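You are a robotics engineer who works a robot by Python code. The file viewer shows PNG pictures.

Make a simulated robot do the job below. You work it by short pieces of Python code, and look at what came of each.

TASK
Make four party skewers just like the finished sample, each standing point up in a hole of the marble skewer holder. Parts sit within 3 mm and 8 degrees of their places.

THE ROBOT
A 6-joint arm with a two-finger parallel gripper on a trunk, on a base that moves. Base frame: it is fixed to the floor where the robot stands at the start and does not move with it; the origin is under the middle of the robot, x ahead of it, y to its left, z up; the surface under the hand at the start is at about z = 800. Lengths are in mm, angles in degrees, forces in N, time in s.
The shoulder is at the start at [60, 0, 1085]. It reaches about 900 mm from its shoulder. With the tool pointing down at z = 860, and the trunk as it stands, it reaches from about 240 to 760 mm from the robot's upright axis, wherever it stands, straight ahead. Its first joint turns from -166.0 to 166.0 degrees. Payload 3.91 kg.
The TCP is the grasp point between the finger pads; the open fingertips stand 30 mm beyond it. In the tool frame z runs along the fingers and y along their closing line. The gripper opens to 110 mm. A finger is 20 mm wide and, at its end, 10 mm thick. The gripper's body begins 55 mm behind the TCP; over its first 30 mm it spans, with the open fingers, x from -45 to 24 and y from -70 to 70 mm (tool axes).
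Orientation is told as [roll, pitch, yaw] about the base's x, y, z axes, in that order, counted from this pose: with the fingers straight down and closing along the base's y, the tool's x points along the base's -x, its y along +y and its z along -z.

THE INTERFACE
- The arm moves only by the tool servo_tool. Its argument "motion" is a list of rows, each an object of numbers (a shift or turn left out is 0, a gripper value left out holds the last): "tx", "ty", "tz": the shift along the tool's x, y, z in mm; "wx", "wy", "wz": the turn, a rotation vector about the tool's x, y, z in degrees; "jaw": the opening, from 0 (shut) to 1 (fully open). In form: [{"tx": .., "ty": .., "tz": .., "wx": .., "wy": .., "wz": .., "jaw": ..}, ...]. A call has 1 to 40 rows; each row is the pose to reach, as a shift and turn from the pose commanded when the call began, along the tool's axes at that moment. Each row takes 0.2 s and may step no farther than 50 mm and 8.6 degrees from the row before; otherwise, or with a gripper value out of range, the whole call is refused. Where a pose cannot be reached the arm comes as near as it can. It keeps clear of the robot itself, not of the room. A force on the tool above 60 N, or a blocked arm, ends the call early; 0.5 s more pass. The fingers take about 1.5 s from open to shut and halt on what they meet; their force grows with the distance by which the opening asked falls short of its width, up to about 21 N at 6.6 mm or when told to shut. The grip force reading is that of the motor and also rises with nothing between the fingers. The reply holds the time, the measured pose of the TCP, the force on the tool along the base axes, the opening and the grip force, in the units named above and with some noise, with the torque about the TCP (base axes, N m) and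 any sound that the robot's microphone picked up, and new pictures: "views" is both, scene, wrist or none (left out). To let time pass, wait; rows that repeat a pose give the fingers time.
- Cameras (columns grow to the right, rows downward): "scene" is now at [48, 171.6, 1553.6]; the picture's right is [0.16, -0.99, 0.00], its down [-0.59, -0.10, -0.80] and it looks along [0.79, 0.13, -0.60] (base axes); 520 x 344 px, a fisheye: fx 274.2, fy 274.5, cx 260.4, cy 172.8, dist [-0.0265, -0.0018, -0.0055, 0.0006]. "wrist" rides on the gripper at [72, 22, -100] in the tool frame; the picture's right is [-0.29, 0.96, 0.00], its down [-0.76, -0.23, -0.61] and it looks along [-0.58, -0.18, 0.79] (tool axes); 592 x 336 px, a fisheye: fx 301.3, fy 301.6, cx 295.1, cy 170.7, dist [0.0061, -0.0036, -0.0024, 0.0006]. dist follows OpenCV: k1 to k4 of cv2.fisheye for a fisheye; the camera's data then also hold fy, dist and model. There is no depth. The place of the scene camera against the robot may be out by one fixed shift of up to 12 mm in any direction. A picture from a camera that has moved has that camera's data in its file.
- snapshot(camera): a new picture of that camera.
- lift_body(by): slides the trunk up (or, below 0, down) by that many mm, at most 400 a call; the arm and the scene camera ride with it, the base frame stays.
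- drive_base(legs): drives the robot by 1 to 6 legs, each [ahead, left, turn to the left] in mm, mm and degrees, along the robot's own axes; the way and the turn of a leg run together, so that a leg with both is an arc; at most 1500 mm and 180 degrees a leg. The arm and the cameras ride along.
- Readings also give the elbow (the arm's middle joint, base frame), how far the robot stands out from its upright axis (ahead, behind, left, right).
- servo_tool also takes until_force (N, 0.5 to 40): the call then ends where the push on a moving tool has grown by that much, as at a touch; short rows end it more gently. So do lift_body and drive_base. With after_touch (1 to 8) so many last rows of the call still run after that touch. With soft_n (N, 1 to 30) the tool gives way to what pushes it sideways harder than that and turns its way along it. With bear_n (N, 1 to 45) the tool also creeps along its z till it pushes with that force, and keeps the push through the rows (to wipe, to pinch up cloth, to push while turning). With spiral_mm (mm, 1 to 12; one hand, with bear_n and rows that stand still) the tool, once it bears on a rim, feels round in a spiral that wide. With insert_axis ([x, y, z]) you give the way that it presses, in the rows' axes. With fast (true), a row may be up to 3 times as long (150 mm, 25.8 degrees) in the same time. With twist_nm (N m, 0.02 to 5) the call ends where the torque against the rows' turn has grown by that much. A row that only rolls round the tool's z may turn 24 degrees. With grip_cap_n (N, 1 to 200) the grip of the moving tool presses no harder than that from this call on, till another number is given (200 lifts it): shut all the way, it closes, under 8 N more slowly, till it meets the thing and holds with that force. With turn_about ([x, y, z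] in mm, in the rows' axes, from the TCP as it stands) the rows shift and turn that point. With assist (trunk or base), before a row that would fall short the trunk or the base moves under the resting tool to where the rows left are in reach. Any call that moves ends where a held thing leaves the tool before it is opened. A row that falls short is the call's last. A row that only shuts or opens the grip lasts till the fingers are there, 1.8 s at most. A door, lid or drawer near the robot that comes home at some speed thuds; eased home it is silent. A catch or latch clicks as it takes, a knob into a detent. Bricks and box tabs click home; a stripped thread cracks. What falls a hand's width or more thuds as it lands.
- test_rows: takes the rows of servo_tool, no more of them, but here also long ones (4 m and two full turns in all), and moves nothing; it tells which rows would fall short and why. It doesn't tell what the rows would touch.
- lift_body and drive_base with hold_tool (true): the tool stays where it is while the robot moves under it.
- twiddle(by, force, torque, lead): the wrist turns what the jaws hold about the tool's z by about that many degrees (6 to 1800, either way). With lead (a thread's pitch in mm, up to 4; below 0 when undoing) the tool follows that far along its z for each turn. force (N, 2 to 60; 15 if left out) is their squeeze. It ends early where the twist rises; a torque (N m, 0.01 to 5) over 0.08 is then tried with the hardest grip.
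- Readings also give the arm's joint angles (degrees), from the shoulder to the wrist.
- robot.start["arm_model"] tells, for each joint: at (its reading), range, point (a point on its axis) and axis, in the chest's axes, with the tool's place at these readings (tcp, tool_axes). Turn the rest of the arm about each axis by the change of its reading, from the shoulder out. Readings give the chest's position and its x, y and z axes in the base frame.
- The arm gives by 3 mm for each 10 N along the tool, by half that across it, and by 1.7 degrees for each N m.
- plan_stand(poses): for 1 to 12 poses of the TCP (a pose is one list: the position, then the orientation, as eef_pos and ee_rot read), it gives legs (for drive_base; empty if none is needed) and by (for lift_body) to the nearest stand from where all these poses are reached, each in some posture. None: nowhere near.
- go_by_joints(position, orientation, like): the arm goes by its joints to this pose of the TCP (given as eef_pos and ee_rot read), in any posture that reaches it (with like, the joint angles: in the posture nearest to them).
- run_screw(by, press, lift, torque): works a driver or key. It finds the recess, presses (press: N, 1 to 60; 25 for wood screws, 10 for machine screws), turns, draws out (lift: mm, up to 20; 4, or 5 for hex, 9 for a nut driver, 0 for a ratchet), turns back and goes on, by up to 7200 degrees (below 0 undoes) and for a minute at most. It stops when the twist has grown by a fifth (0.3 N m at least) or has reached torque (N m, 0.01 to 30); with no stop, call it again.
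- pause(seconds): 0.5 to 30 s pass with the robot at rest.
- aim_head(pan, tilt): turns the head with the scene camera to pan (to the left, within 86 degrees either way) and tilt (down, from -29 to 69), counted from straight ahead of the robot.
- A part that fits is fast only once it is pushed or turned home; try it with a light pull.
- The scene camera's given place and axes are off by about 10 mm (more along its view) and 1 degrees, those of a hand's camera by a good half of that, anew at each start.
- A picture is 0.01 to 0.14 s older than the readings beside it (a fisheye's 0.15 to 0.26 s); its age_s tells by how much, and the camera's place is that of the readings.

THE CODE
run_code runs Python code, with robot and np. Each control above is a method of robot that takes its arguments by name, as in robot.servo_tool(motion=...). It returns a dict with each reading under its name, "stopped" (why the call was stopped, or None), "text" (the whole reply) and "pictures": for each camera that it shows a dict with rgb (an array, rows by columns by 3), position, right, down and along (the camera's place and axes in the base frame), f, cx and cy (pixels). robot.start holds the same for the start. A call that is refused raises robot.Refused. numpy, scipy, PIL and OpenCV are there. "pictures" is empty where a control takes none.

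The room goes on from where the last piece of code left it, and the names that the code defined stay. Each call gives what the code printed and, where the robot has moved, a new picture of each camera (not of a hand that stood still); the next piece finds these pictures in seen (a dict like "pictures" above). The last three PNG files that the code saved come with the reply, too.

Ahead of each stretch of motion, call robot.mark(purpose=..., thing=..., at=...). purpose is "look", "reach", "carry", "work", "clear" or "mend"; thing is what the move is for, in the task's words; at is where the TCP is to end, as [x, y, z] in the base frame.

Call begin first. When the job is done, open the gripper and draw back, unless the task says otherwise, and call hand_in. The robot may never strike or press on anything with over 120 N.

Request:
begin()

```text
The code runs in /workdir/runs/start0.
time_s: 0.0
eef_pos: [456.0, 117.4, 1108.2]
ee_rot: [0.0, 0.0, -0.1]
ft_force: [0.0, -0.1, 0.5]
ft_torque: [0.03, 0.01, 0.0]
gripper_width: 110.0
grip_force: 0.1
joint angles: [-16.4, 20.2, 0.0, 86.0, 0.0, 73.8, 16.4]
elbow: [155.2, 29.5, 1436.0]
trunk travel left (down, up): [-525.0, 65.0]
robot x, y, heading: [-2.3, 2.5, -0.0]
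stands out: [504.0, 296.0, 296.0, 296.0]
chest position: [1.8, 1.3, 1084.7]
chest axes: [[1.0, 0.0, -0.0005], [0.0, 1.0, -0.0007], [0.0005, 0.0007, 1.0]]
head pan, tilt: [9.4, 37.0]
at 0 s; pictures: scene, wrist
```

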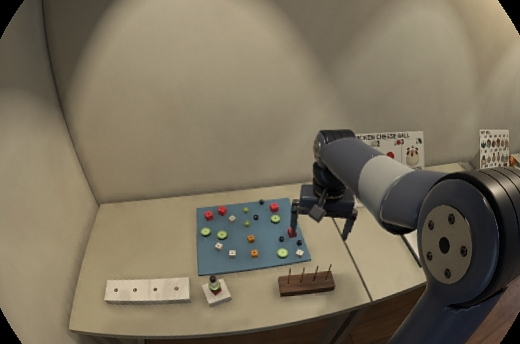

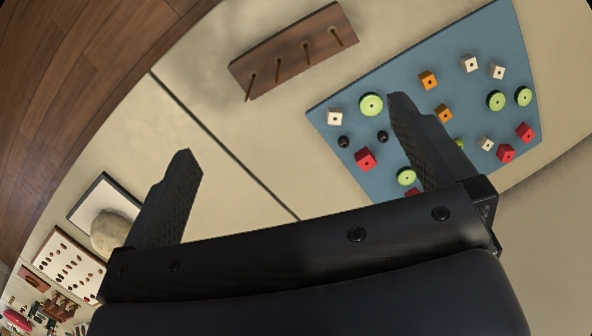

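```python
import cv2, os
from PIL import Image
print(robot.start.keys())
for k,v in robot.start.items():
    if k not in('pictures','text'): print(k,v)
for c,p in robot.start['pictures'].items():
    print(c,{k:v for k,v in p.items() if k!='rgb'})
def crop(rgb,x0,y0,x1,y1,s,name):
    im=cv2.resize(rgb[y0:y1,x0:x1],None,fx=s,fy=s,interpolation=cv2.INTER_CUBIC)
    Image.fromarray(im).save(name)
P=robot.start['pictures']
crop(P['scene']['rgb'],90,180,350,320,5,'a.png')
crop(P['wrist']['rgb'],200,0,560,220,4,'b.png')
print(os.getcwd(),os.listdir('.'))
```

```text
dict_keys(['stopped', 'text', 'time_s', 'eef_pos', 'ee_rot', 'ft_force', 'ft_torque', 'gripper_width', 'grip_force', 'joint angles', 'elbow', 'trunk travel left (down, up)', 'robot x, y, heading', 'stands out', 'chest position', 'chest axes', 'head pan, tilt', 'pictures', 'arm_model'])
stopped None
time_s 0.0
eef_pos [456.0, 117.4, 1108.2]
ee_rot [0.0, 0.0, -0.1]
ft_force [0.0, -0.1, 0.5]
ft_torque [0.03, 0.01, 0.0]
gripper_width 110.0
grip_force 0.1
joint angles [-16.4, 20.2, 0.0, 86.0, 0.0, 73.8, 16.4]
elbow [155.2, 29.5, 1436.0]
trunk travel left (down, up) [-525.0, 65.0]
robot x, y, heading [-2.3, 2.5, -0.0]
stands out [504.0, 296.0, 296.0, 296.0]
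chest position [1.8, 1.3, 1084.7]
chest axes [[1.0, 0.0, -0.0005], [0.0, 1.0, -0.0007], [0.0005, 0.0007, 1.0]]
head pan, tilt [9.4, 37.0]
arm_model {'at': [-16.44, 20.2, 0.0, 86.0, 0.0, 73.81, 16.44], 'range': [[-164.0, 164.0], [-84.0, 118.0], [0.0, 0.0], [2.0, 152.0], [-164.0, 164.0], [-115.0, 115.0], [-172.0, 172.0]], 'point': [[59.5, -0.6, -165.4], [59.4, -0.8, 0.2], [95.5, 9.8, 102.7], [152.8, 26.6, 352.2], [243.8, 53.5, 293.5], [454.3, 115.6, 229.9], [454.3, 115.7, 159.9]], 'axis': [[0.0005, 0.0007, -1.0], [-0.2829, 0.9591, 0.0005], [0.0, 0.0, 0.0], [-0.2829, 0.9591, 0.0005], [0.9212, 0.2719, -0.2782], [-0.2829, 0.9591, 0.0005], [0.0005, 0.0006, -1.0]], 'slides': [False, False, False, False, False, False, False], 'tcp': [454.4, 115.7, 24.9], 'tool_axes': [[-1.0, 0.0, -0.0005], [0.0, 1.0, 0.0006], [0.0005, 0.0006, -1.0]]}
scene {'position': array([  48. ,  171.6, 1553.6]), 'right': array([ 1.627e-01, -9.867e-01,  6.000e-04]), 'down': array([-0.5937, -0.0984, -0.7986]), 'along': array([ 0.788 ,  0.1296, -0.6018]), 'f': 274.2, 'cx': 260.4, 'cy': 172.8, 'fy': 274.5, 'dist': array([-0.0265, -0.0018, -0.0055,  0.0006]), 'model': 'fisheye', 'age_s': 0.187}
wrist {'position': array([ 383.5,  139.5, 1208.4]), 'right': array([ 0.2911,  0.9567, -0.001 ]), 'down': array([ 0.761 , -0.2309,  0.6064]), 'along': array([ 0.5799, -0.1772, -0.7952]), 'f': 301.3, 'cx': 295.1, 'cy': 170.7, 'fy': 301.6, 'dist': array([ 0.0061, -0.0036, -0.0024,  0.0006]), 'model': 'fisheye', 'age_s': 0.187}
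/workdir/runs/start0 ['now.json', '.link', '.new', 'a.png', '.mark', '.shown', 'printed.txt', 'pics', 'b.png']
at 0 s; pictures: a.png, b.png
```

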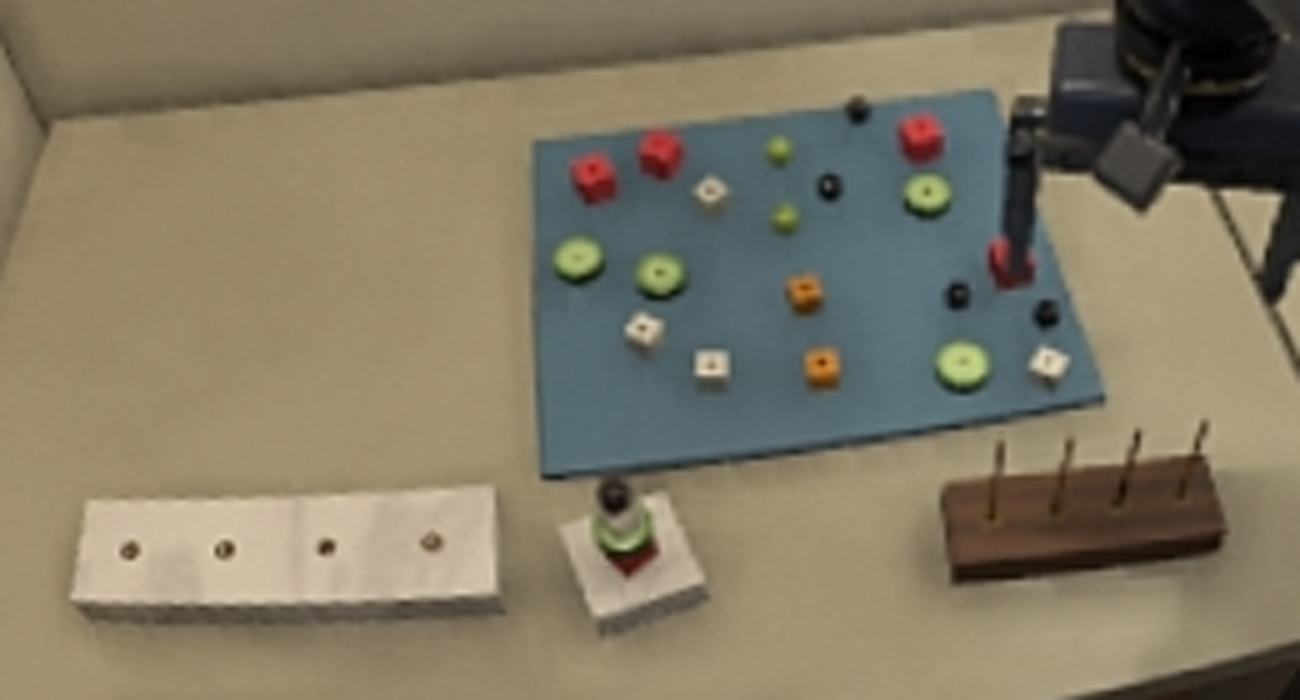

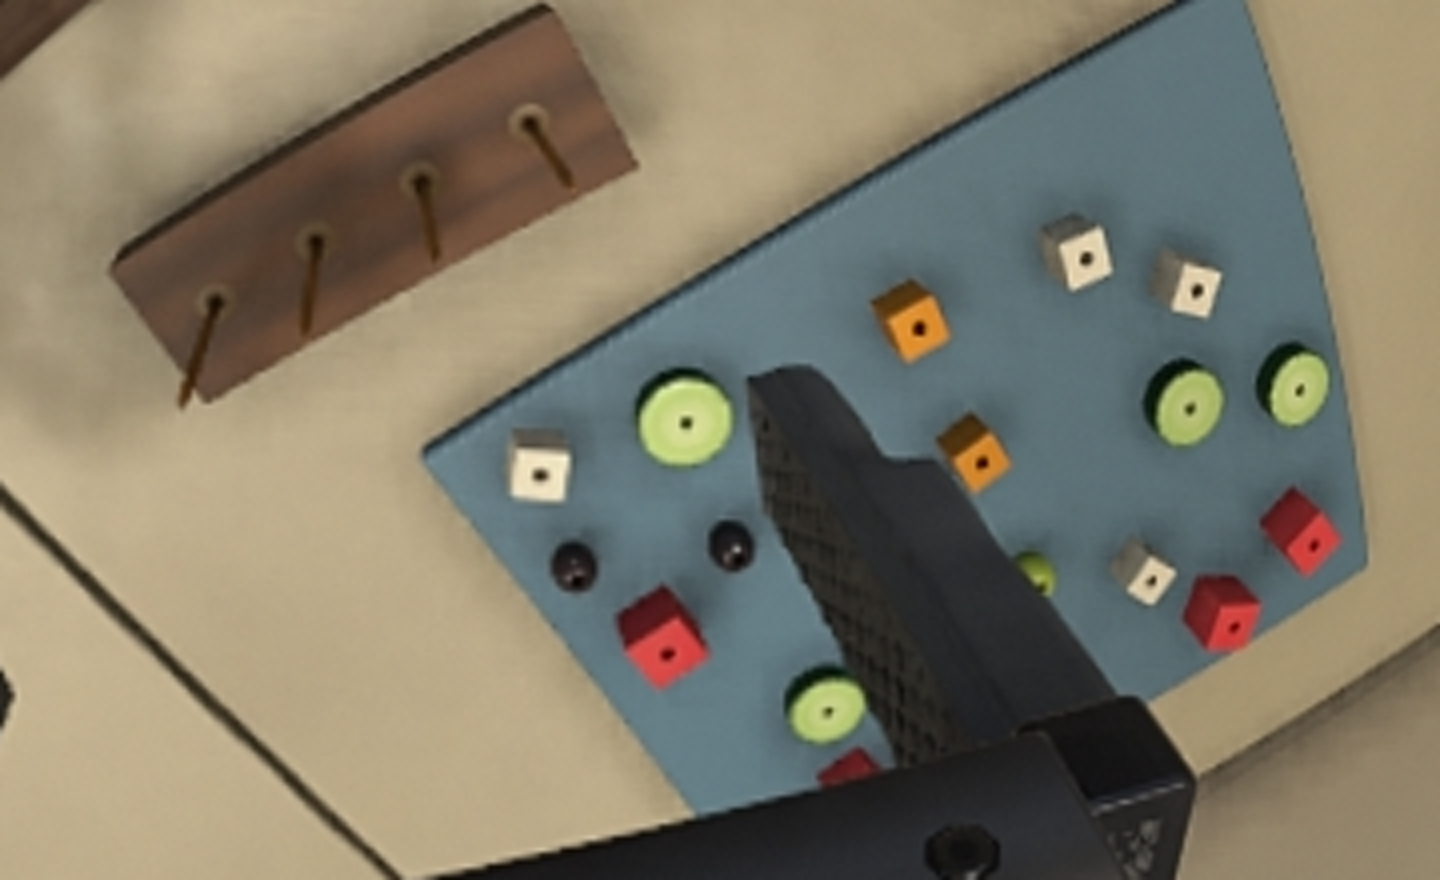

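```python
from scipy.spatial.transform import Rotation as Rot
from scipy.optimize import least_squares
np.set_printoptions(precision=2,suppress=True,linewidth=150)
def camR(c): return np.array([c['right'],c['down'],c['along']],float).T
def ray(c,u,v):
    x=(u-c['cx'])/c['f']; y=(v-c['cy'])/c['fy']; td=np.hypot(x,y); k=c['dist']; t=td
    for _ in range(15):
        t=t-(t*(1+k[0]*t**2+k[1]*t**4+k[2]*t**6+k[3]*t**8)-td)/(1+3*k[0]*t**2+5*k[1]*t**4+7*k[2]*t**6+9*k[3]*t**8)
    d=np.array([x/max(td,1e-9)*np.sin(t),y/max(td,1e-9)*np.sin(t),np.cos(t)])
    d=camR(c)@d
    return d/np.linalg.norm(d)
def proj(c,X):
    X=np.asarray(X,float); q=(X-c['position'])@camR(c); k=c['dist']
    r=np.hypot(q[...,0],q[...,1]); t=np.arctan2(r,q[...,2]); td=t*(1+k[0]*t**2+k[1]*t**4+k[2]*t**6+k[3]*t**8)
    r=np.maximum(r,1e-9)
    return np.stack([c['cx']+c['f']*td*q[...,0]/r,c['cy']+c['fy']*td*q[...,1]/r],-1)
def onz(c,u,v,z):
    d=ray(c,u,v); return c['position']+d*(z-c['position'][2])/d[2]
def tri(obs):
    A=np.zeros((3,3));b=np.zeros(3)
    for c,u,v in obs:
        d=ray(c,u,v);M=np.eye(3)-np.outer(d,d);A+=M;b+=M@c['position']
    X=np.linalg.solve(A,b)
    return X,[proj(c,X)-[u,v] for c,u,v in obs]
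S0=P['scene'];W0=P['wrist']
sa=lambda x,y:(90+(x+.5)/5-.5,180+(y+.5)/5-.5)
wb=lambda x,y:(200+(x+.5)/4-.5,(y+.5)/4-.5)
pairs={'w1':((1049,361),(540,475)),'c1':((963,361),(686,423)),'o1':((822,362),(919,328)),'o2':((805,288),(982,462)),'w2':((712,364),(1086,258)),'w3':((644,327),(1197,290)),'c2':((660,272),(1190,408)),'c3':((578,257),(1299,390)),'w4':((710,190),(1152,581)),'r1':((593,171),(1314,545)),'r2':((660,149),(1234,627)),'c4':((927,191),(828,712)),'bc':((1104,397),(425,456)),'h1':((991,518),(528,122)),'h2':((1057,512),(421,182)),'h3':((1121,503),(315,241)),'h4':((1184,497),(215,302)),'t1':((1001,441),(572,187)),'t2':((1070,437),(436,260)),'t3':((1138,429),(306,334)),'t4':((1205,421),(182,408))}
for k,(a,b) in pairs.items():
    X,r=tri([(S0,*sa(*a)),(W0,*wb(*b))]);print(k,X,r[0],r[1])
for a in [(130,550),(225,549),(326,547),(432,541)]: print(onz(S0,*sa(*a),830))
print(onz(S0,*sa(632,560),830))
ims=[robot.snapshot(camera='scene')['pictures']['scene']['rgb'].astype(float) for i in range(12)]
m=np.mean(ims,0).astype(np.uint8)
crop(m,190,265,245,315,18,'a.png')
crop(m,0,0,520,344,3,'b.png')
```

```text
w1 [566.76 135.2  866.78] [-0.28 -0.09] [-0.69  0.01]
c1 [567.47 187.29 855.45] [0.09 0.08] [0.3  0.09]
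o1 [556.85 274.73 848.32] [0.26 0.42] [0.95 0.69]
o2 [616.63 297.17 845.74] [0.21 0.61] [0.98 1.13]
w2 [546.01 344.13 843.06] [0.24 0.54] [1.01 0.94]
w3 [568.44 395.86 839.8 ] [0.22 0.74] [1.12 1.34]
c2 [624.12 400.89 830.22] [0.15 0.81] [1.  1.5]
c3 [629.65 463.51 825.65] [0.1  0.79] [0.86 1.46]
w4 [701.58 384.12 835.39] [0.01 0.91] [0.75 1.79]
r1 [702.39 473.47 838.19] [-0.03  0.74] [0.53 1.44]
r2 [735.38 430.97 838.25] [-0.05  0.45] [0.26 0.91]
c4 [723.35 229.45 839.47] [0.05 0.83] [0.73 1.64]
bc [566.25  97.15 834.05] [-0.61 -0.01] [-1.32  0.43]
h1 [459.69 159.53 847.94] [-0.42 -0.14] [-1.08  0.02]
h2 [469.78 122.52 845.73] [-0.86 -0.14] [-2.09  0.39]
h3 [478.43  85.72 847.66] [-1.1   0.03] [-2.47  0.95]
h4 [491.2   46.6  838.23] [-1.27  0.28] [-2.6   1.59]
t1 [459.28 160.66 932.95] [-0.39 -0.16] [-1.22 -0.05]
t2 [470.2  124.34 927.1 ] [-0.72 -0.11] [-2.01  0.39]
t3 [481.04  87.34 924.05] [-0.93  0.11] [-2.31  1.11]
t4 [493.34  48.36 918.33] [-0.9   0.37] [-1.93  1.67]
[317.96 678.29 830.  ]
[341.16 613.95 830.  ]
[363.52 549.09 830.  ]
[386.86 484.63 830.  ]
[403.94 361.78 830.  ]
at 0 s; pictures: a.png, b.png
```

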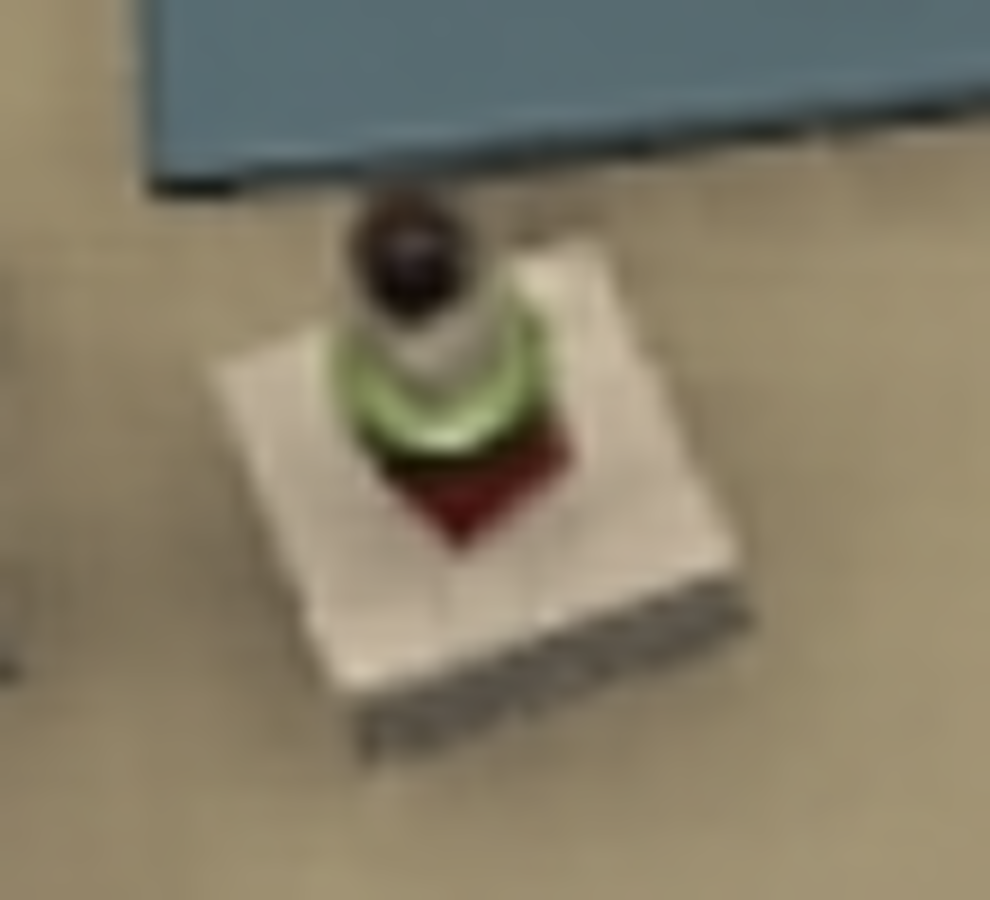

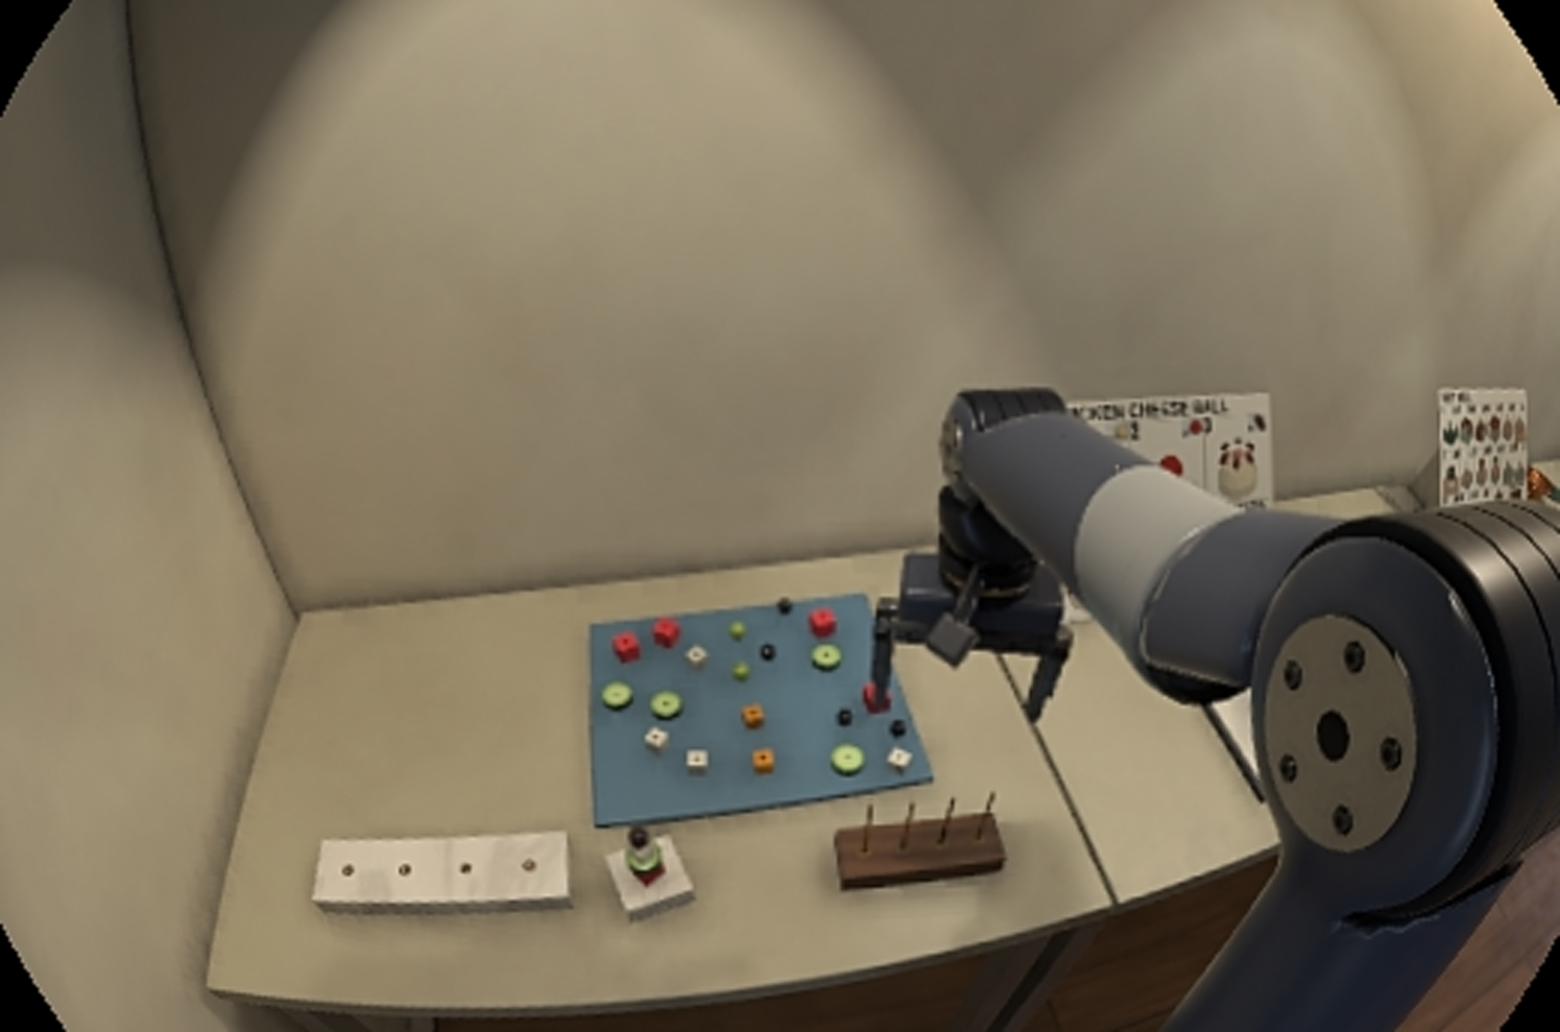

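```python
s3=lambda x,y:((x+.5)/3-.5,(y+.5)/3-.5)
for n,p in {'frontL':(210,988),'front2':(600,1000),'front3':(900,960),'frontseam':(1113,903),'frontR':(1275,848),'backL':(299,613),'back2':(700,574),'back3':(900,551)}.items():
    print(n,onz(S0,*s3(*p),800))
e1=onz(S0,*s3(210,988),800);e2=onz(S0,*s3(1113,903),800)
d=e1-e2;d/=np.linalg.norm(d);print(d,np.degrees(np.arctan2(-d[0],d[1])))
V=d;U=np.array([d[1],-d[0],0])
print('edge u',e1@U,'left wall v',e1@V)
pc={'r1':(593,171),'r2':(660,149),'r3':(921,130),'r4':(1012,256),'c1':(963,361),'c2':(660,272),'c3':(578,257),'c4':(927,191),'w1':(1049,361),'w2':(712,364),'w3':(644,327),'w4':(710,190),'k1':(1046,312),'k2':(958,293),'k3':(829,186),'k4':(857,108)}
pts={}
for k,p in pc.items():
    pts[k]=onz(S0,*sa(*p),825);print(k,pts[k],pts[k]@U,pts[k]@V)
for i,a in enumerate([(432,541),(326,547),(225,549),(130,550)]):
    pts['m%d'%i]=onz(S0,*sa(*a),830);print(pts['m%d'%i],pts['m%d'%i]@U,pts['m%d'%i]@V)
for i,a in enumerate([(991,518),(1057,512),(1121,503),(1184,497)]):
    pts['s%d'%i]=onz(S0,*sa(*a),830);print(pts['s%d'%i],pts['s%d'%i]@U,pts['s%d'%i]@V)
poses=[[*pts[k][:2],845,0,0,18] for k in['r1','r2','r3','k4','m3','s3']]+[[*pts[k][:2],980,0,0,18] for k in['r1','r2','r3','k4','m3','s3']]
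print(robot.plan_stand(poses=poses))
crop(m,0,280,520,344,3,'b.png')
```

```text
frontL [121.45 798.5  800.  ]
front2 [271.23 380.58 800.  ]
front3 [364.88 109.52 800.  ]
frontseam [ 442.61 -109.6   800.  ]
frontR [ 511.63 -323.45  800.  ]
backL [ 687.31 1009.19  800.  ]
back2 [890.18 427.16 800.  ]
back3 [987.34 151.78 800.  ]
[-0.33  0.94 -0.  ] 19.47698558078039
edge u 380.7388261798242 left wall v 712.3102151582771
r1 [718.19 480.13 825.  ] 837.1851496773305 213.19059404856782
r2 [750.49 436.27 825.  ] 853.0081432279263 161.06605028660343
r3 [804.64 243.92 825.  ] 839.9284957011395 -38.328942279914074
r4 [687.13 164.27 825.  ] 702.5789477263093 -74.23282278304231
c1 [590.4  188.32 825.  ] 619.4086847326706 -19.309593426936566
c2 [631.76 404.08 825.  ] 730.3367722119465 170.3108053869985
c3 [633.66 465.29 825.  ] 752.5358372424668 227.3836895811741
c4 [741.14 231.34 825.  ] 775.8603499728273 -29.01855128464843
w1 [598.06 132.05 825.  ] 607.8623274781313 -74.91502532373198
w2 [560.66 349.82 825.  ] 645.220245845786 142.86393066983632
w3 [582.15 402.13 825.  ] 682.9227509076952 185.01153133159468
w4 [715.5  388.38 825.  ] 804.0512050189617 127.58599236978482
k1 [639.64 136.98 825.  ] 648.7092371479645 -84.13515883363739
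k2 [648.04 198.16 825.  ] 677.0310189613671 -29.25606794985402
k3 [734.65 303.   825.  ] 793.6349289939807 40.711342333001575
k4 [821.24 296.32 825.  ] 873.0458588166563 5.53887571945179
[386.86 484.63 830.  ] 526.3095879851726 327.91276797590325
[363.52 549.09 830.  ] 525.7984098817077 396.45924794897525
[341.16 613.95 830.  ] 526.3469271937415 465.06752800399136
[317.96 678.29 830.  ] 525.9265797474512 533.4553200052734
[469.8  157.93 830.  ] 495.57756568420183 -7.753081114233672
[478.94 118.79 830.  ] 491.1383609586583 -47.69674571177684
[489.63  80.2  830.  ] 488.3520315960582 -87.64251743706224
[497.66  41.18 830.  ] 482.91339786064316 -127.11276292329939
{'stopped': None, 'text': 'legs: [[300.0, 300.0, 0.0], [0.0, 0.0, 30.0]]\nby: -200.0', 'legs': [[300.0, 300.0, 0.0], [0.0, 0.0, 30.0]], 'by': -200.0, 'pictures': {}}
at 0 s; pictures: scene, wrist, b.png
```

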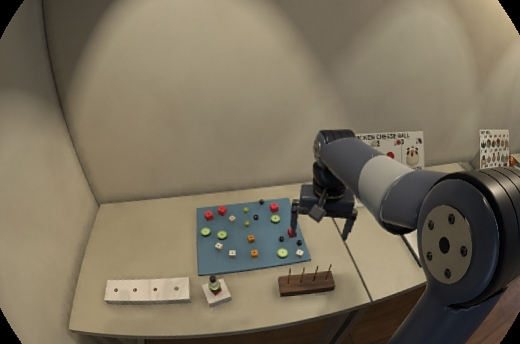

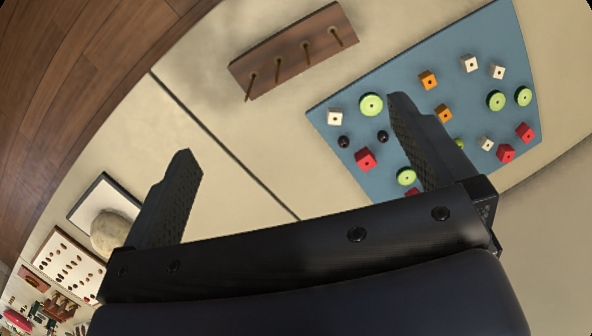

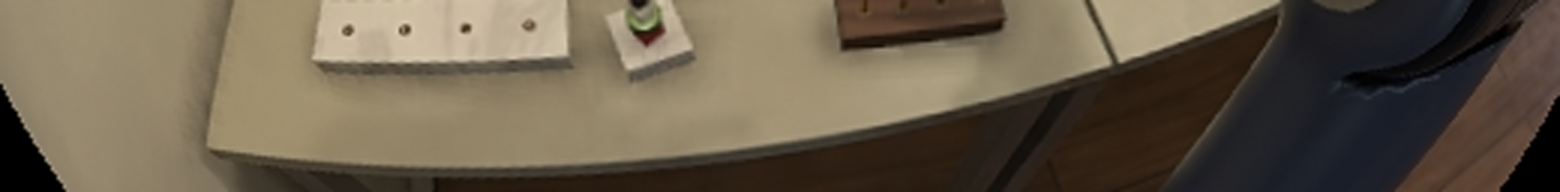

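```python
robot.mark(purpose='look',thing='room under the table',at=[456,117,1108])
r=robot.aim_head(pan=-12,tilt=62)
print(r['text'])
S1=r['pictures']['scene'];print({k:v for k,v in S1.items() if k!='rgb'})
def avg(cam,n=8):
    ps=[robot.snapshot(camera=cam) for i in range(n)]
    c=dict(ps[-1]['pictures'][cam])
    c['rgb']=np.mean([p['pictures'][cam]['rgb'].astype(float) for p in ps],0).round().astype(np.uint8)
    for k in('position','right','down','along'): c[k]=np.mean([p['pictures'][cam][k] for p in ps],0)
    c['_r']=[{k:v for k,v in p.items() if k!='pictures'} for p in ps]
    return c
S1=avg('scene');print(S1['_r'][0])
g=(255*(S1['rgb']/255.)**0.65).astype(np.uint8)
crop(g,0,0,520,344,3,'b.png')
```

```text
time_s: 1.3
eef_pos: [456.3, 117.7, 1108.2]
ee_rot: [-0.1, 0.1, -0.1]
ft_force: [0.4, 0.0, -0.6]
ft_torque: [-0.02, 0.02, -0.02]
gripper_width: 110.0
grip_force: 0.1
joint angles: [-16.5, 20.3, 0.0, 85.9, 0.0, 73.9, 16.5]
elbow: [155.2, 29.5, 1436.0]
trunk travel left (down, up): [-525.0, 65.0]
robot x, y, heading: [-2.3, 2.5, -0.0]
stands out: [504.0, 296.0, 296.0, 296.0]
chest position: [1.8, 1.3, 1084.7]
chest axes: [[1.0, 0.0, -0.0005], [0.0, 1.0, -0.0007], [0.0005, 0.0007, 1.0]]
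head pan, tilt: [-12.0, 62.0]
{'position': array([  16.2,  137.8, 1512.4]), 'right': array([-0.21, -0.98,  0.  ]), 'down': array([-0.86,  0.18, -0.47]), 'along': array([ 0.46, -0.1 , -0.88]), 'f': 274.2, 'cx': 260.4, 'cy': 172.8, 'fy': 274.5, 'dist': array([-0.03, -0.  , -0.01,  0.  ]), 'model': 'fisheye', 'age_s': 0.183}
{'stopped': None, 'text': 'taken', 'taken': ''}
at 1 s; pictures: scene, wrist, b.png
```

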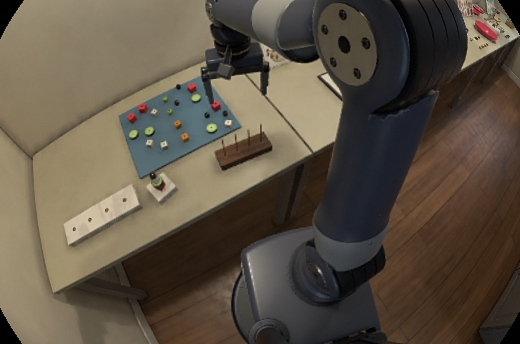

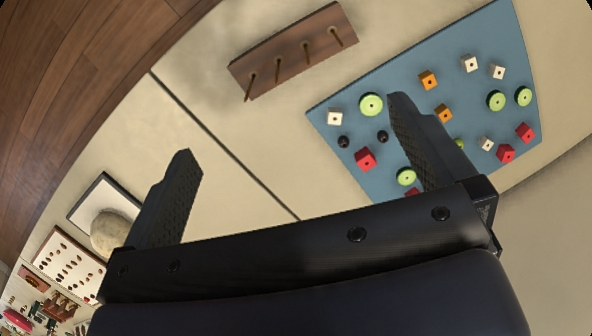

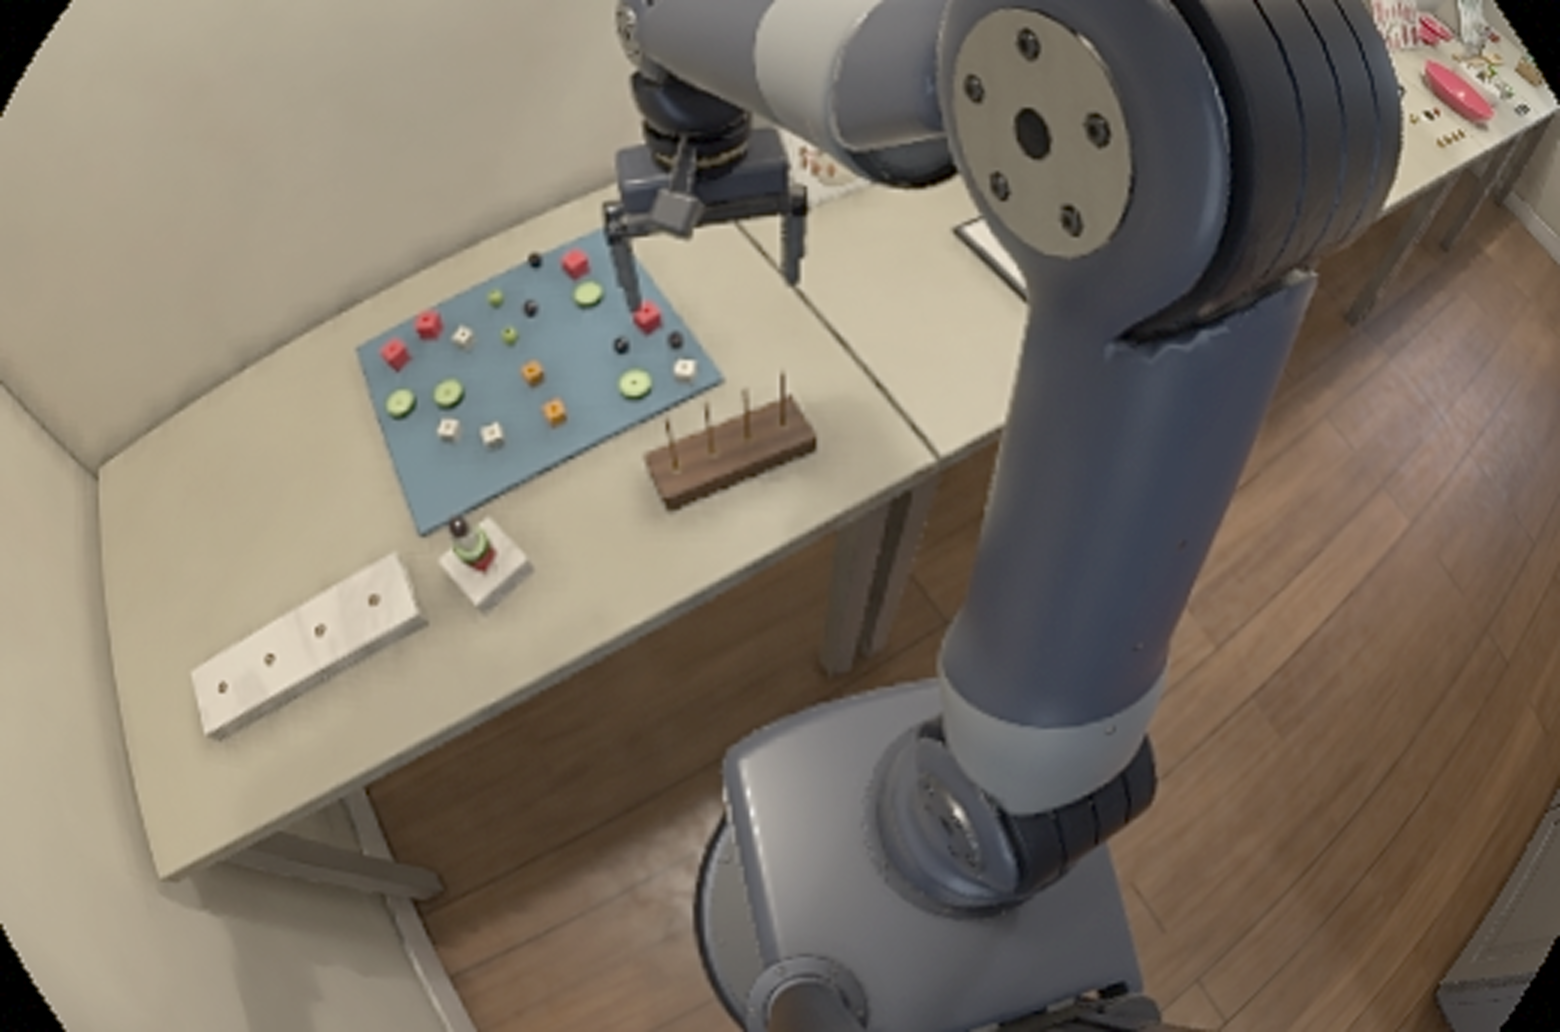

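```python
for n,p,z in [('plateFL',(728,752),920),('plateF',(850,695),920),('plateF2',(935,682),920),('plateL',(770,990),920),('legR',(828,672),0),('legL',(443,885),0),('edge',(600,668),800),('edgeL',(165,878),800),('edgeR',(937,460),800),('base',(697,900),200),('base',(697,900),300)]:
    X=onz(S1,*s3(*p),z);print(n,X,round(X@U),round(X@V))
AM=robot.start['arm_model']
def Rbase(rot):
    return Rot.from_euler('xyz',rot,degrees=True).as_matrix()@np.diag([-1.,1,-1])
R0=Rbase([0,0,-.1]);p0=np.array([456.1,117.5,1108.2])
def row(p,R,pc,Rc,jaw=None):
    t=Rc.T@(np.asarray(p)-pc);w=Rot.from_matrix(Rc.T@R).as_rotvec(degrees=True)
    d=dict(tx=float(t[0]),ty=float(t[1]),tz=float(t[2]),wx=float(w[0]),wy=float(w[1]),wz=float(w[2]))
    if jaw is not None:d['jaw']=float(jaw)
    return d
for x in(700,720,740,760):
  for z in(840,940):
    print(x,z,robot.test_rows(motion=[row([x,0,z],R0,p0,R0)])['text'])
for x in(260,300):
  for z in(860,1000):
    print(x,z,robot.test_rows(motion=[row([x,0,z],R0,p0,R0)])['text'])
```

```text
plateFL [144.74 150.31 920.  ] 187 93
plateF [168.7   53.19 920.  ] 177 -6
plateF2 [163.88 -12.3  920.  ] 150 -66
plateL [-33.5 156.5 920. ] 21 159
legR [459.69 -47.72   0.  ] 417 -198
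legL [169.16 761.03   0.  ] 413 661
edge [269.95 254.49 800.  ] 339 150
edgeL [104.89 779.76 800.  ] 359 700
edgeR [ 421.07 -112.91  800.  ] 359 -247
base [ 71.46 260.26 200.  ] 154 222
base [ 67.25 250.93 300.  ] 147 214
700 840 every row is in reach
700 940 every row is in reach
720 840 every row is in reach
720 940 every row is in reach
740 840 every row is in reach
740 940 every row is in reach
760 840 every row is in reach
760 940 every row is in reach
260 860 every row is in reach
260 1000 every row is in reach
300 860 every row is in reach
300 1000 every row is in reach
at 1 s; pictures: scene, wrist
```

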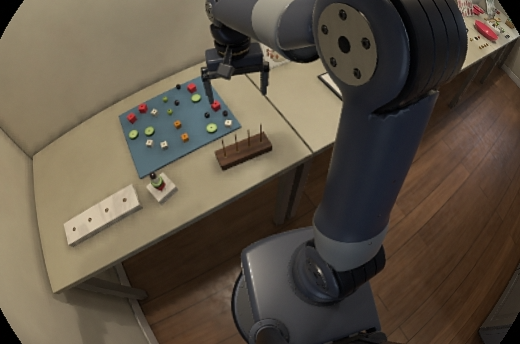

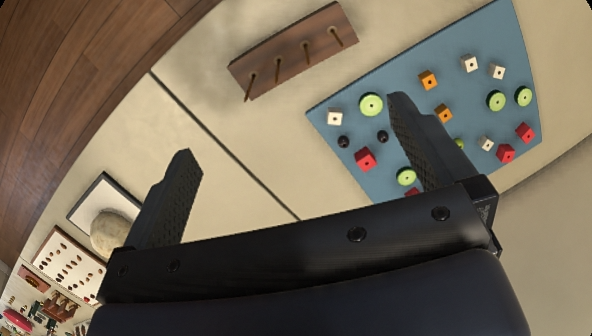

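```python
print('edge by wrist',onz(W0,150,69,800)@U,onz(W0,215,3,800)@U)
th=np.radians(19.5);D=(150*U+150*V)[:2]-np.array([-2.3,2.5])
c,s=np.cos(th/2),np.sin(th/2)
al=np.array([[c,s],[-s,c]])@D/(np.sin(th/2)/(th/2));print(D,al)
hand=150*U+150*V+456*U+117*V+[0,0,1108]
robot.mark(purpose='reach',thing='skewers, food pieces and marble holder',at=[float(x) for x in hand])
r=robot.drive_base(legs=[[float(al[0]),float(al[1]),19.5]])
print(r['text'])
```

```text
edge by wrist 376.1960245878166 372.91307972578346
[ 93.7  188.93] [124.95 171.16]
time_s: 3.2
eef_pos: [485.7, 453.6, 1109.1]
ee_rot: [-0.1, 0.1, 19.6]
ft_force: [-0.8, -0.4, 0.1]
ft_torque: [0.0, 0.01, -0.01]
gripper_width: 110.0
grip_force: 0.1
joint angles: [-16.5, 20.3, 0.0, 85.9, 0.0, 73.9, 16.5]
elbow: [232.5, 265.2, 1436.0]
trunk travel left (down, up): [-525.0, 65.0]
robot x, y, heading: [94.3, 188.6, 19.8]
stands out: [504.0, 296.0, 296.0, 296.0]
chest position: [96.9, 187.9, 1083.9]
chest axes: [[0.9414, 0.3372, -0.0006], [-0.3372, 0.9414, -0.0008], [0.0003, 0.0009, 1.0]]
head pan, tilt: [-12.0, 62.0]
at 3 s; pictures: scene, wrist
```

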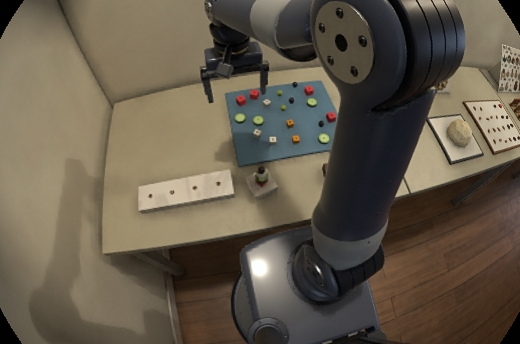

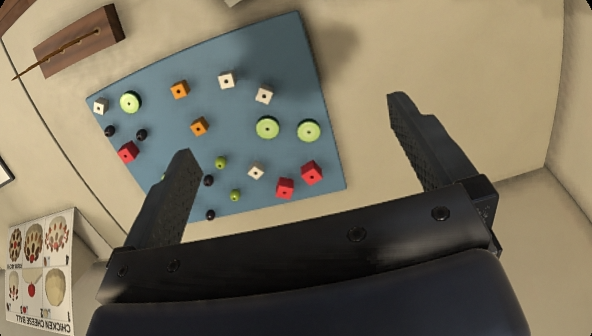

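```python
np.set_printoptions(precision=3,suppress=True,linewidth=160)
ps=[robot.snapshot(camera='wrist')['pictures']['wrist'] for i in range(10)]
print(np.array([[*p['position'],*p['right'],*p['along']] for p in ps]))
print(open('now.json').read()[:1500]); print(os.listdir('pics')[-5:])
W1=avg('wrist');S2=avg('scene')
Rt=Rbase(r['ee_rot']);print(Rt.T@(W1['position']-np.array(r['eef_pos'])));print(Rt.T@camR(W1))
Rt=Rbase(robot.start['ee_rot']);print(Rt.T@(W0['position']-np.array(robot.start['eef_pos'])));print(Rt.T@camR(W0))
crop(S2['rgb'],120,70,350,230,6,'a.png')
crop(W1['rgb'],0,0,360,230,4,'b.png')
```

```text
[[ 411.2    450.9   1208.5     -0.05     0.999   -0.002    0.606    0.029   -0.795]
 [ 411.2    450.9   1208.5     -0.05     0.999   -0.002    0.606    0.029   -0.795]
 [ 411.2    450.9   1208.5     -0.05     0.999   -0.002    0.606    0.029   -0.795]
 [ 411.2    450.9   1208.5     -0.05     0.999   -0.002    0.606    0.029   -0.795]
 [ 411.2    450.9   1208.5     -0.05     0.999   -0.002    0.606    0.029   -0.795]
 [ 411.2    450.9   1208.5     -0.05     0.999   -0.002    0.606    0.029   -0.795]
 [ 411.2    450.9   1208.5     -0.05     0.999   -0.002    0.606    0.029   -0.795]
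 [ 411.2    450.9   1208.5     -0.05     0.999   -0.002    0.606    0.029   -0.795]
 [ 411.2    450.9   1208.5     -0.05     0.999   -0.002    0.606    0.029   -0.795]
 [ 411.2    450.9   1208.5     -0.05     0.999   -0.002    0.606    0.029   -0.795]]
{"scene": "pics/040_scene", "wrist": "pics/040_wrist"}
['008_scene.json', '046_wrist.png', '001_scene.json', '019_scene.png', '012_scene.json']
[ 71.262  22.274 -99.315]
[[-0.288 -0.76  -0.582]
 [ 0.958 -0.229 -0.175]
 [-0.    -0.608  0.794]]
[  72.538   21.973 -100.2  ]
[[-0.289 -0.761 -0.58 ]
 [ 0.957 -0.23  -0.176]
 [ 0.001 -0.606  0.795]]
at 3 s; pictures: a.png, b.png
```

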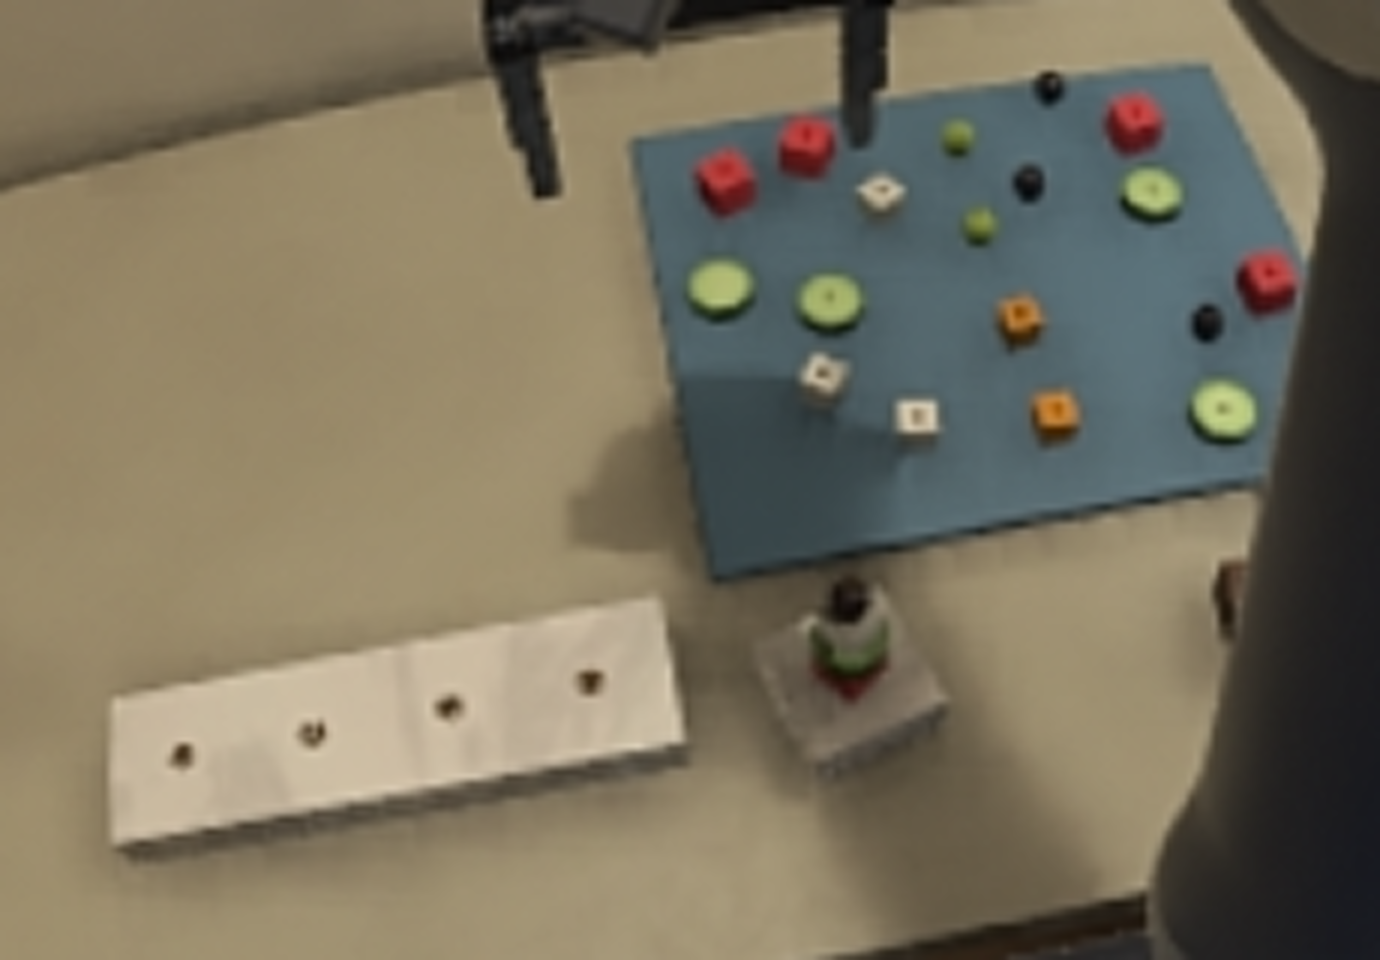

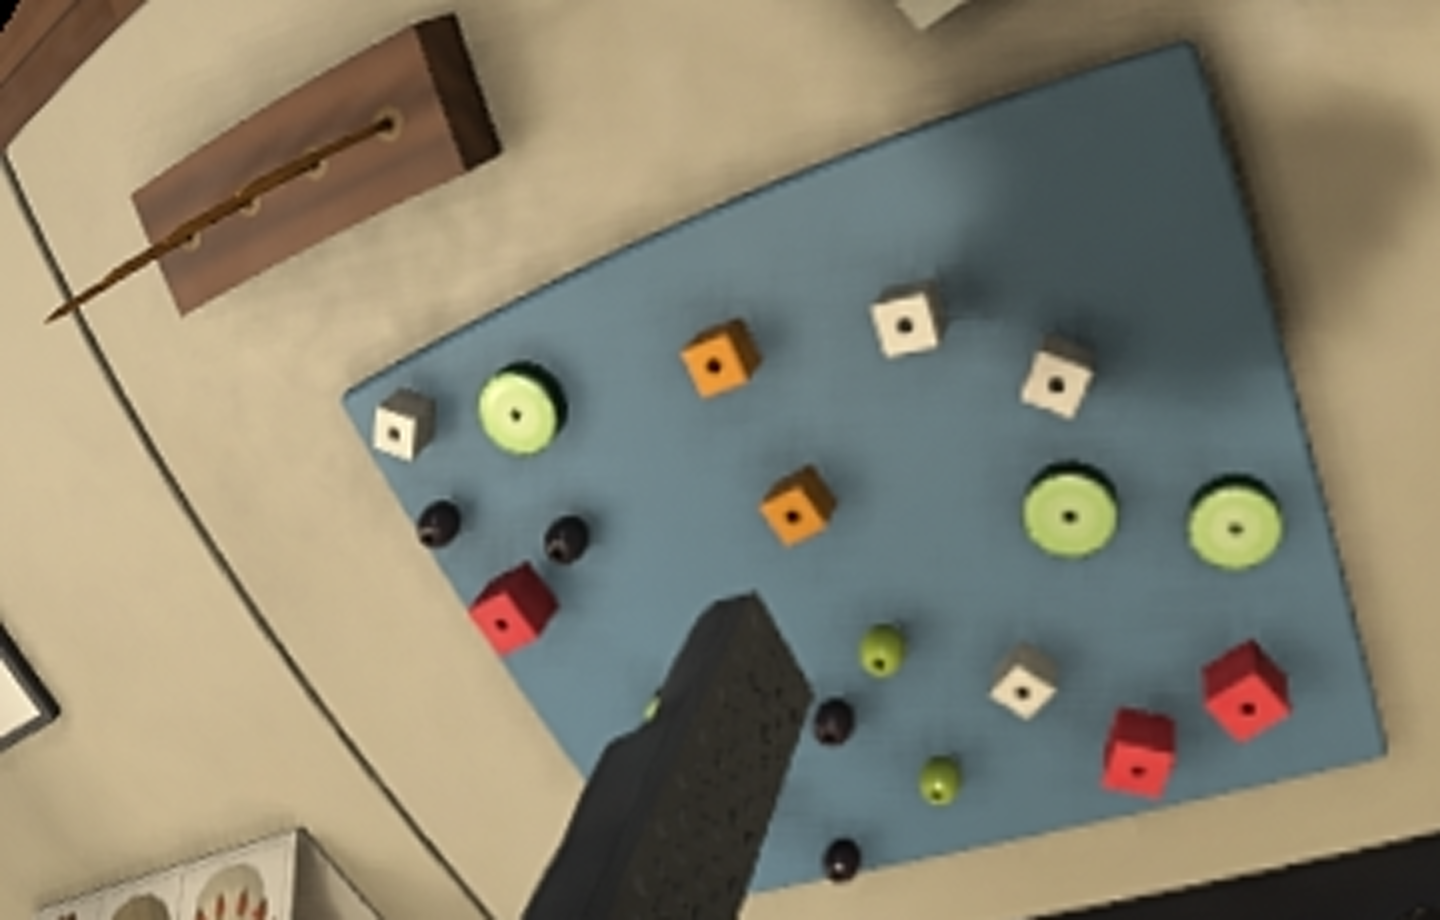

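```python
YAW=19.5
U=np.array([np.cos(np.radians(YAW)),np.sin(np.radians(YAW)),0]);V=np.array([-U[1],U[0],0]);Z=np.array([0,0,1.])
def uvz(u,v,z): return u*U+v*V+z*Z
def touv(X): X=np.asarray(X);return np.stack([X@U,X@V,X[...,2]],-1)
mounts=[]
def logm(r,c):
    Rt=Rbase(r['ee_rot']);mounts.append((Rt.T@(c['position']-np.array(r['eef_pos'])),Rt.T@camR(c)))
logm(robot.start,W0);logm(r,W1)
def mount():
    return np.array([72.,22,-100]),Rot.from_matrix([m[1] for m in mounts]).mean().as_matrix()
def toolpose(c):
    t,Rm=mount();R=camR(c)@Rm.T;R=Rot.from_matrix(R).as_matrix();return c['position']-R@t,R
def rpy(R): return Rot.from_matrix(R@np.diag([-1.,1,-1])).as_euler('xyz',degrees=True)
pc,Rc=toolpose(W1);print(pc,rpy(Rc))
Rc=Rbase([0,0,19.7]);jawc=1.0
from scipy.interpolate import PchipInterpolator
from scipy.spatial.transform import Slerp
def mkpath(wps,R,jaw=None,step=40,dstep=7.5,ease=True,rspan=(0,1),jspan=(0,1),rad=25):
    # polyline with rounded corners, eased timing
    Ps=[pc]+[np.asarray(w,float) for w in wps];dense=[Ps[0]]
    for i in range(1,len(Ps)-1):
        a,b,c=Ps[i-1],Ps[i],Ps[i+1];la,lc=np.linalg.norm(a-b),np.linalg.norm(c-b)
        if la<1e-6 or lc<1e-6: continue
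        A=b+(a-b)/la*min(rad,la/2);C=b+(c-b)/lc*min(rad,lc/2)
        for t in np.linspace(0,1,9):dense.append((1-t)**2*A+2*t*(1-t)*b+t*t*C)
    dense.append(Ps[-1]);dense=np.array(dense)
    s=np.r_[0,np.cumsum(np.linalg.norm(np.diff(dense,axis=0),axis=1)+1e-9)];L=s[-1]
    ang=np.degrees(Rot.from_matrix(Rc.T@R).magnitude())
    sl=Slerp([0,1],Rot.from_matrix([Rc,R]))
    for n in range(1,41):
        t=np.arange(n+1)/n
        f=(0.35*t+0.65*(3*t*t-2*t**3)) if ease else t
        fr=np.clip((f-rspan[0])/(rspan[1]-rspan[0]),0,1)
        if np.diff(f).max()*L<=step and np.diff(fr).max()*ang<=dstep:break
    out=[]
    for fi,fri in zip(f[1:],fr[1:]):
        p=np.array([np.interp(fi*L,s,dense[:,k]) for k in range(3)])
        j=None if jaw is None else jawc+(jaw/110-jawc)*np.clip((fi-jspan[0])/(jspan[1]-jspan[0]),0,1)
        out.append((p,sl(fri).as_matrix(),j))
    return out
def run(path,**kw):
    global pc,Rc,jawc,last
    rows=[row(p,R,pc,Rc,j) for p,R,j in path]
    r=robot.servo_tool(motion=rows,views='wrist',**kw);last=r
    logm(r,r['pictures']['wrist'])
    if r['stopped']:
        print('STOPPED',r['stopped']);pc,_=toolpose(r['pictures']['wrist']);Rc=path[-1][1]
    else: pc,Rc=path[-1][0].copy(),path[-1][1].copy()
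    for p,R,j in path:
        if j is not None:jawc=j
    tp,tR=toolpose(r['pictures']['wrist'])
    print('t',r['time_s'],'n',len(rows),'cmd',touv(pc).round(1),'err',touv(tp-pc).round(2),'rot',rpy(tR).round(2),'F',r['ft_force'],'w',r['gripper_width'],'g',r['grip_force'],r.get('sound',''))
    return r
def move(wps,yaw=None,jaw=None,kw={},R=None,**k):
    if R is None:R=Rc if yaw is None else Rbase([0,0,YAW+yaw])
    return run(mkpath(wps,R,jaw,**k),**kw)
views={'W1':W1}
def shot(name,n=6):
    c=avg('wrist',n);views[name]=c;return c
tgt=uvz(450,275,1000)
print(robot.test_rows(motion=[row(tgt,Rbase([0,0,YAW]),pc,Rc),row(uvz(445,190,945),Rbase([0,0,YAW]),pc,Rc)])['text'])
robot.mark(purpose='look',thing='finished sample and marble holder',at=[float(x) for x in tgt])
r=move([tgt],yaw=0);print(r['text'])
c=shot('A');crop(c['rgb'],0,0,592,260,2.6,'a.png')
```

```text
[ 486.394  454.227 1108.486] [-0.076  0.034 19.635]
every row is in reach
t 4.9 n 7 cmd [ 450.  275. 1000.] err [-0.53 -2.   -0.47] rot [-0.12  0.01 19.56] F [-1.0, -0.3, 0.3] w 110.0 g 0.1 
time_s: 4.9
eef_pos: [332.0, 407.0, 1001.1]
ee_rot: [-0.1, 0.0, 19.6]
ft_force: [-1.0, -0.3, 0.3]
ft_torque: [-0.02, -0.06, 0.0]
gripper_width: 110.0
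grip_force: 0.1
joint angles: [-28.4, 9.9, 0.0, 121.1, -0.1, 49.0, 28.5]
elbow: [175.0, 235.1, 1448.2]
joints allow a turn about the tool's z of: [140.0, -200.0]
trunk travel left (down, up): [-525.0, 65.0]
robot x, y, heading: [94.3, 188.5, 19.8]
stands out: [353.0, 296.0, 296.0, 296.0]
chest position: [96.5, 187.5, 1083.9]
chest axes: [[0.9415, 0.3369, -0.0001], [-0.3369, 0.9415, -0.0007], [-0.0001, 0.0007, 1.0]]
head pan, tilt: [-12.0, 62.0]
at 5 s; pictures: scene, wrist, a.png
```

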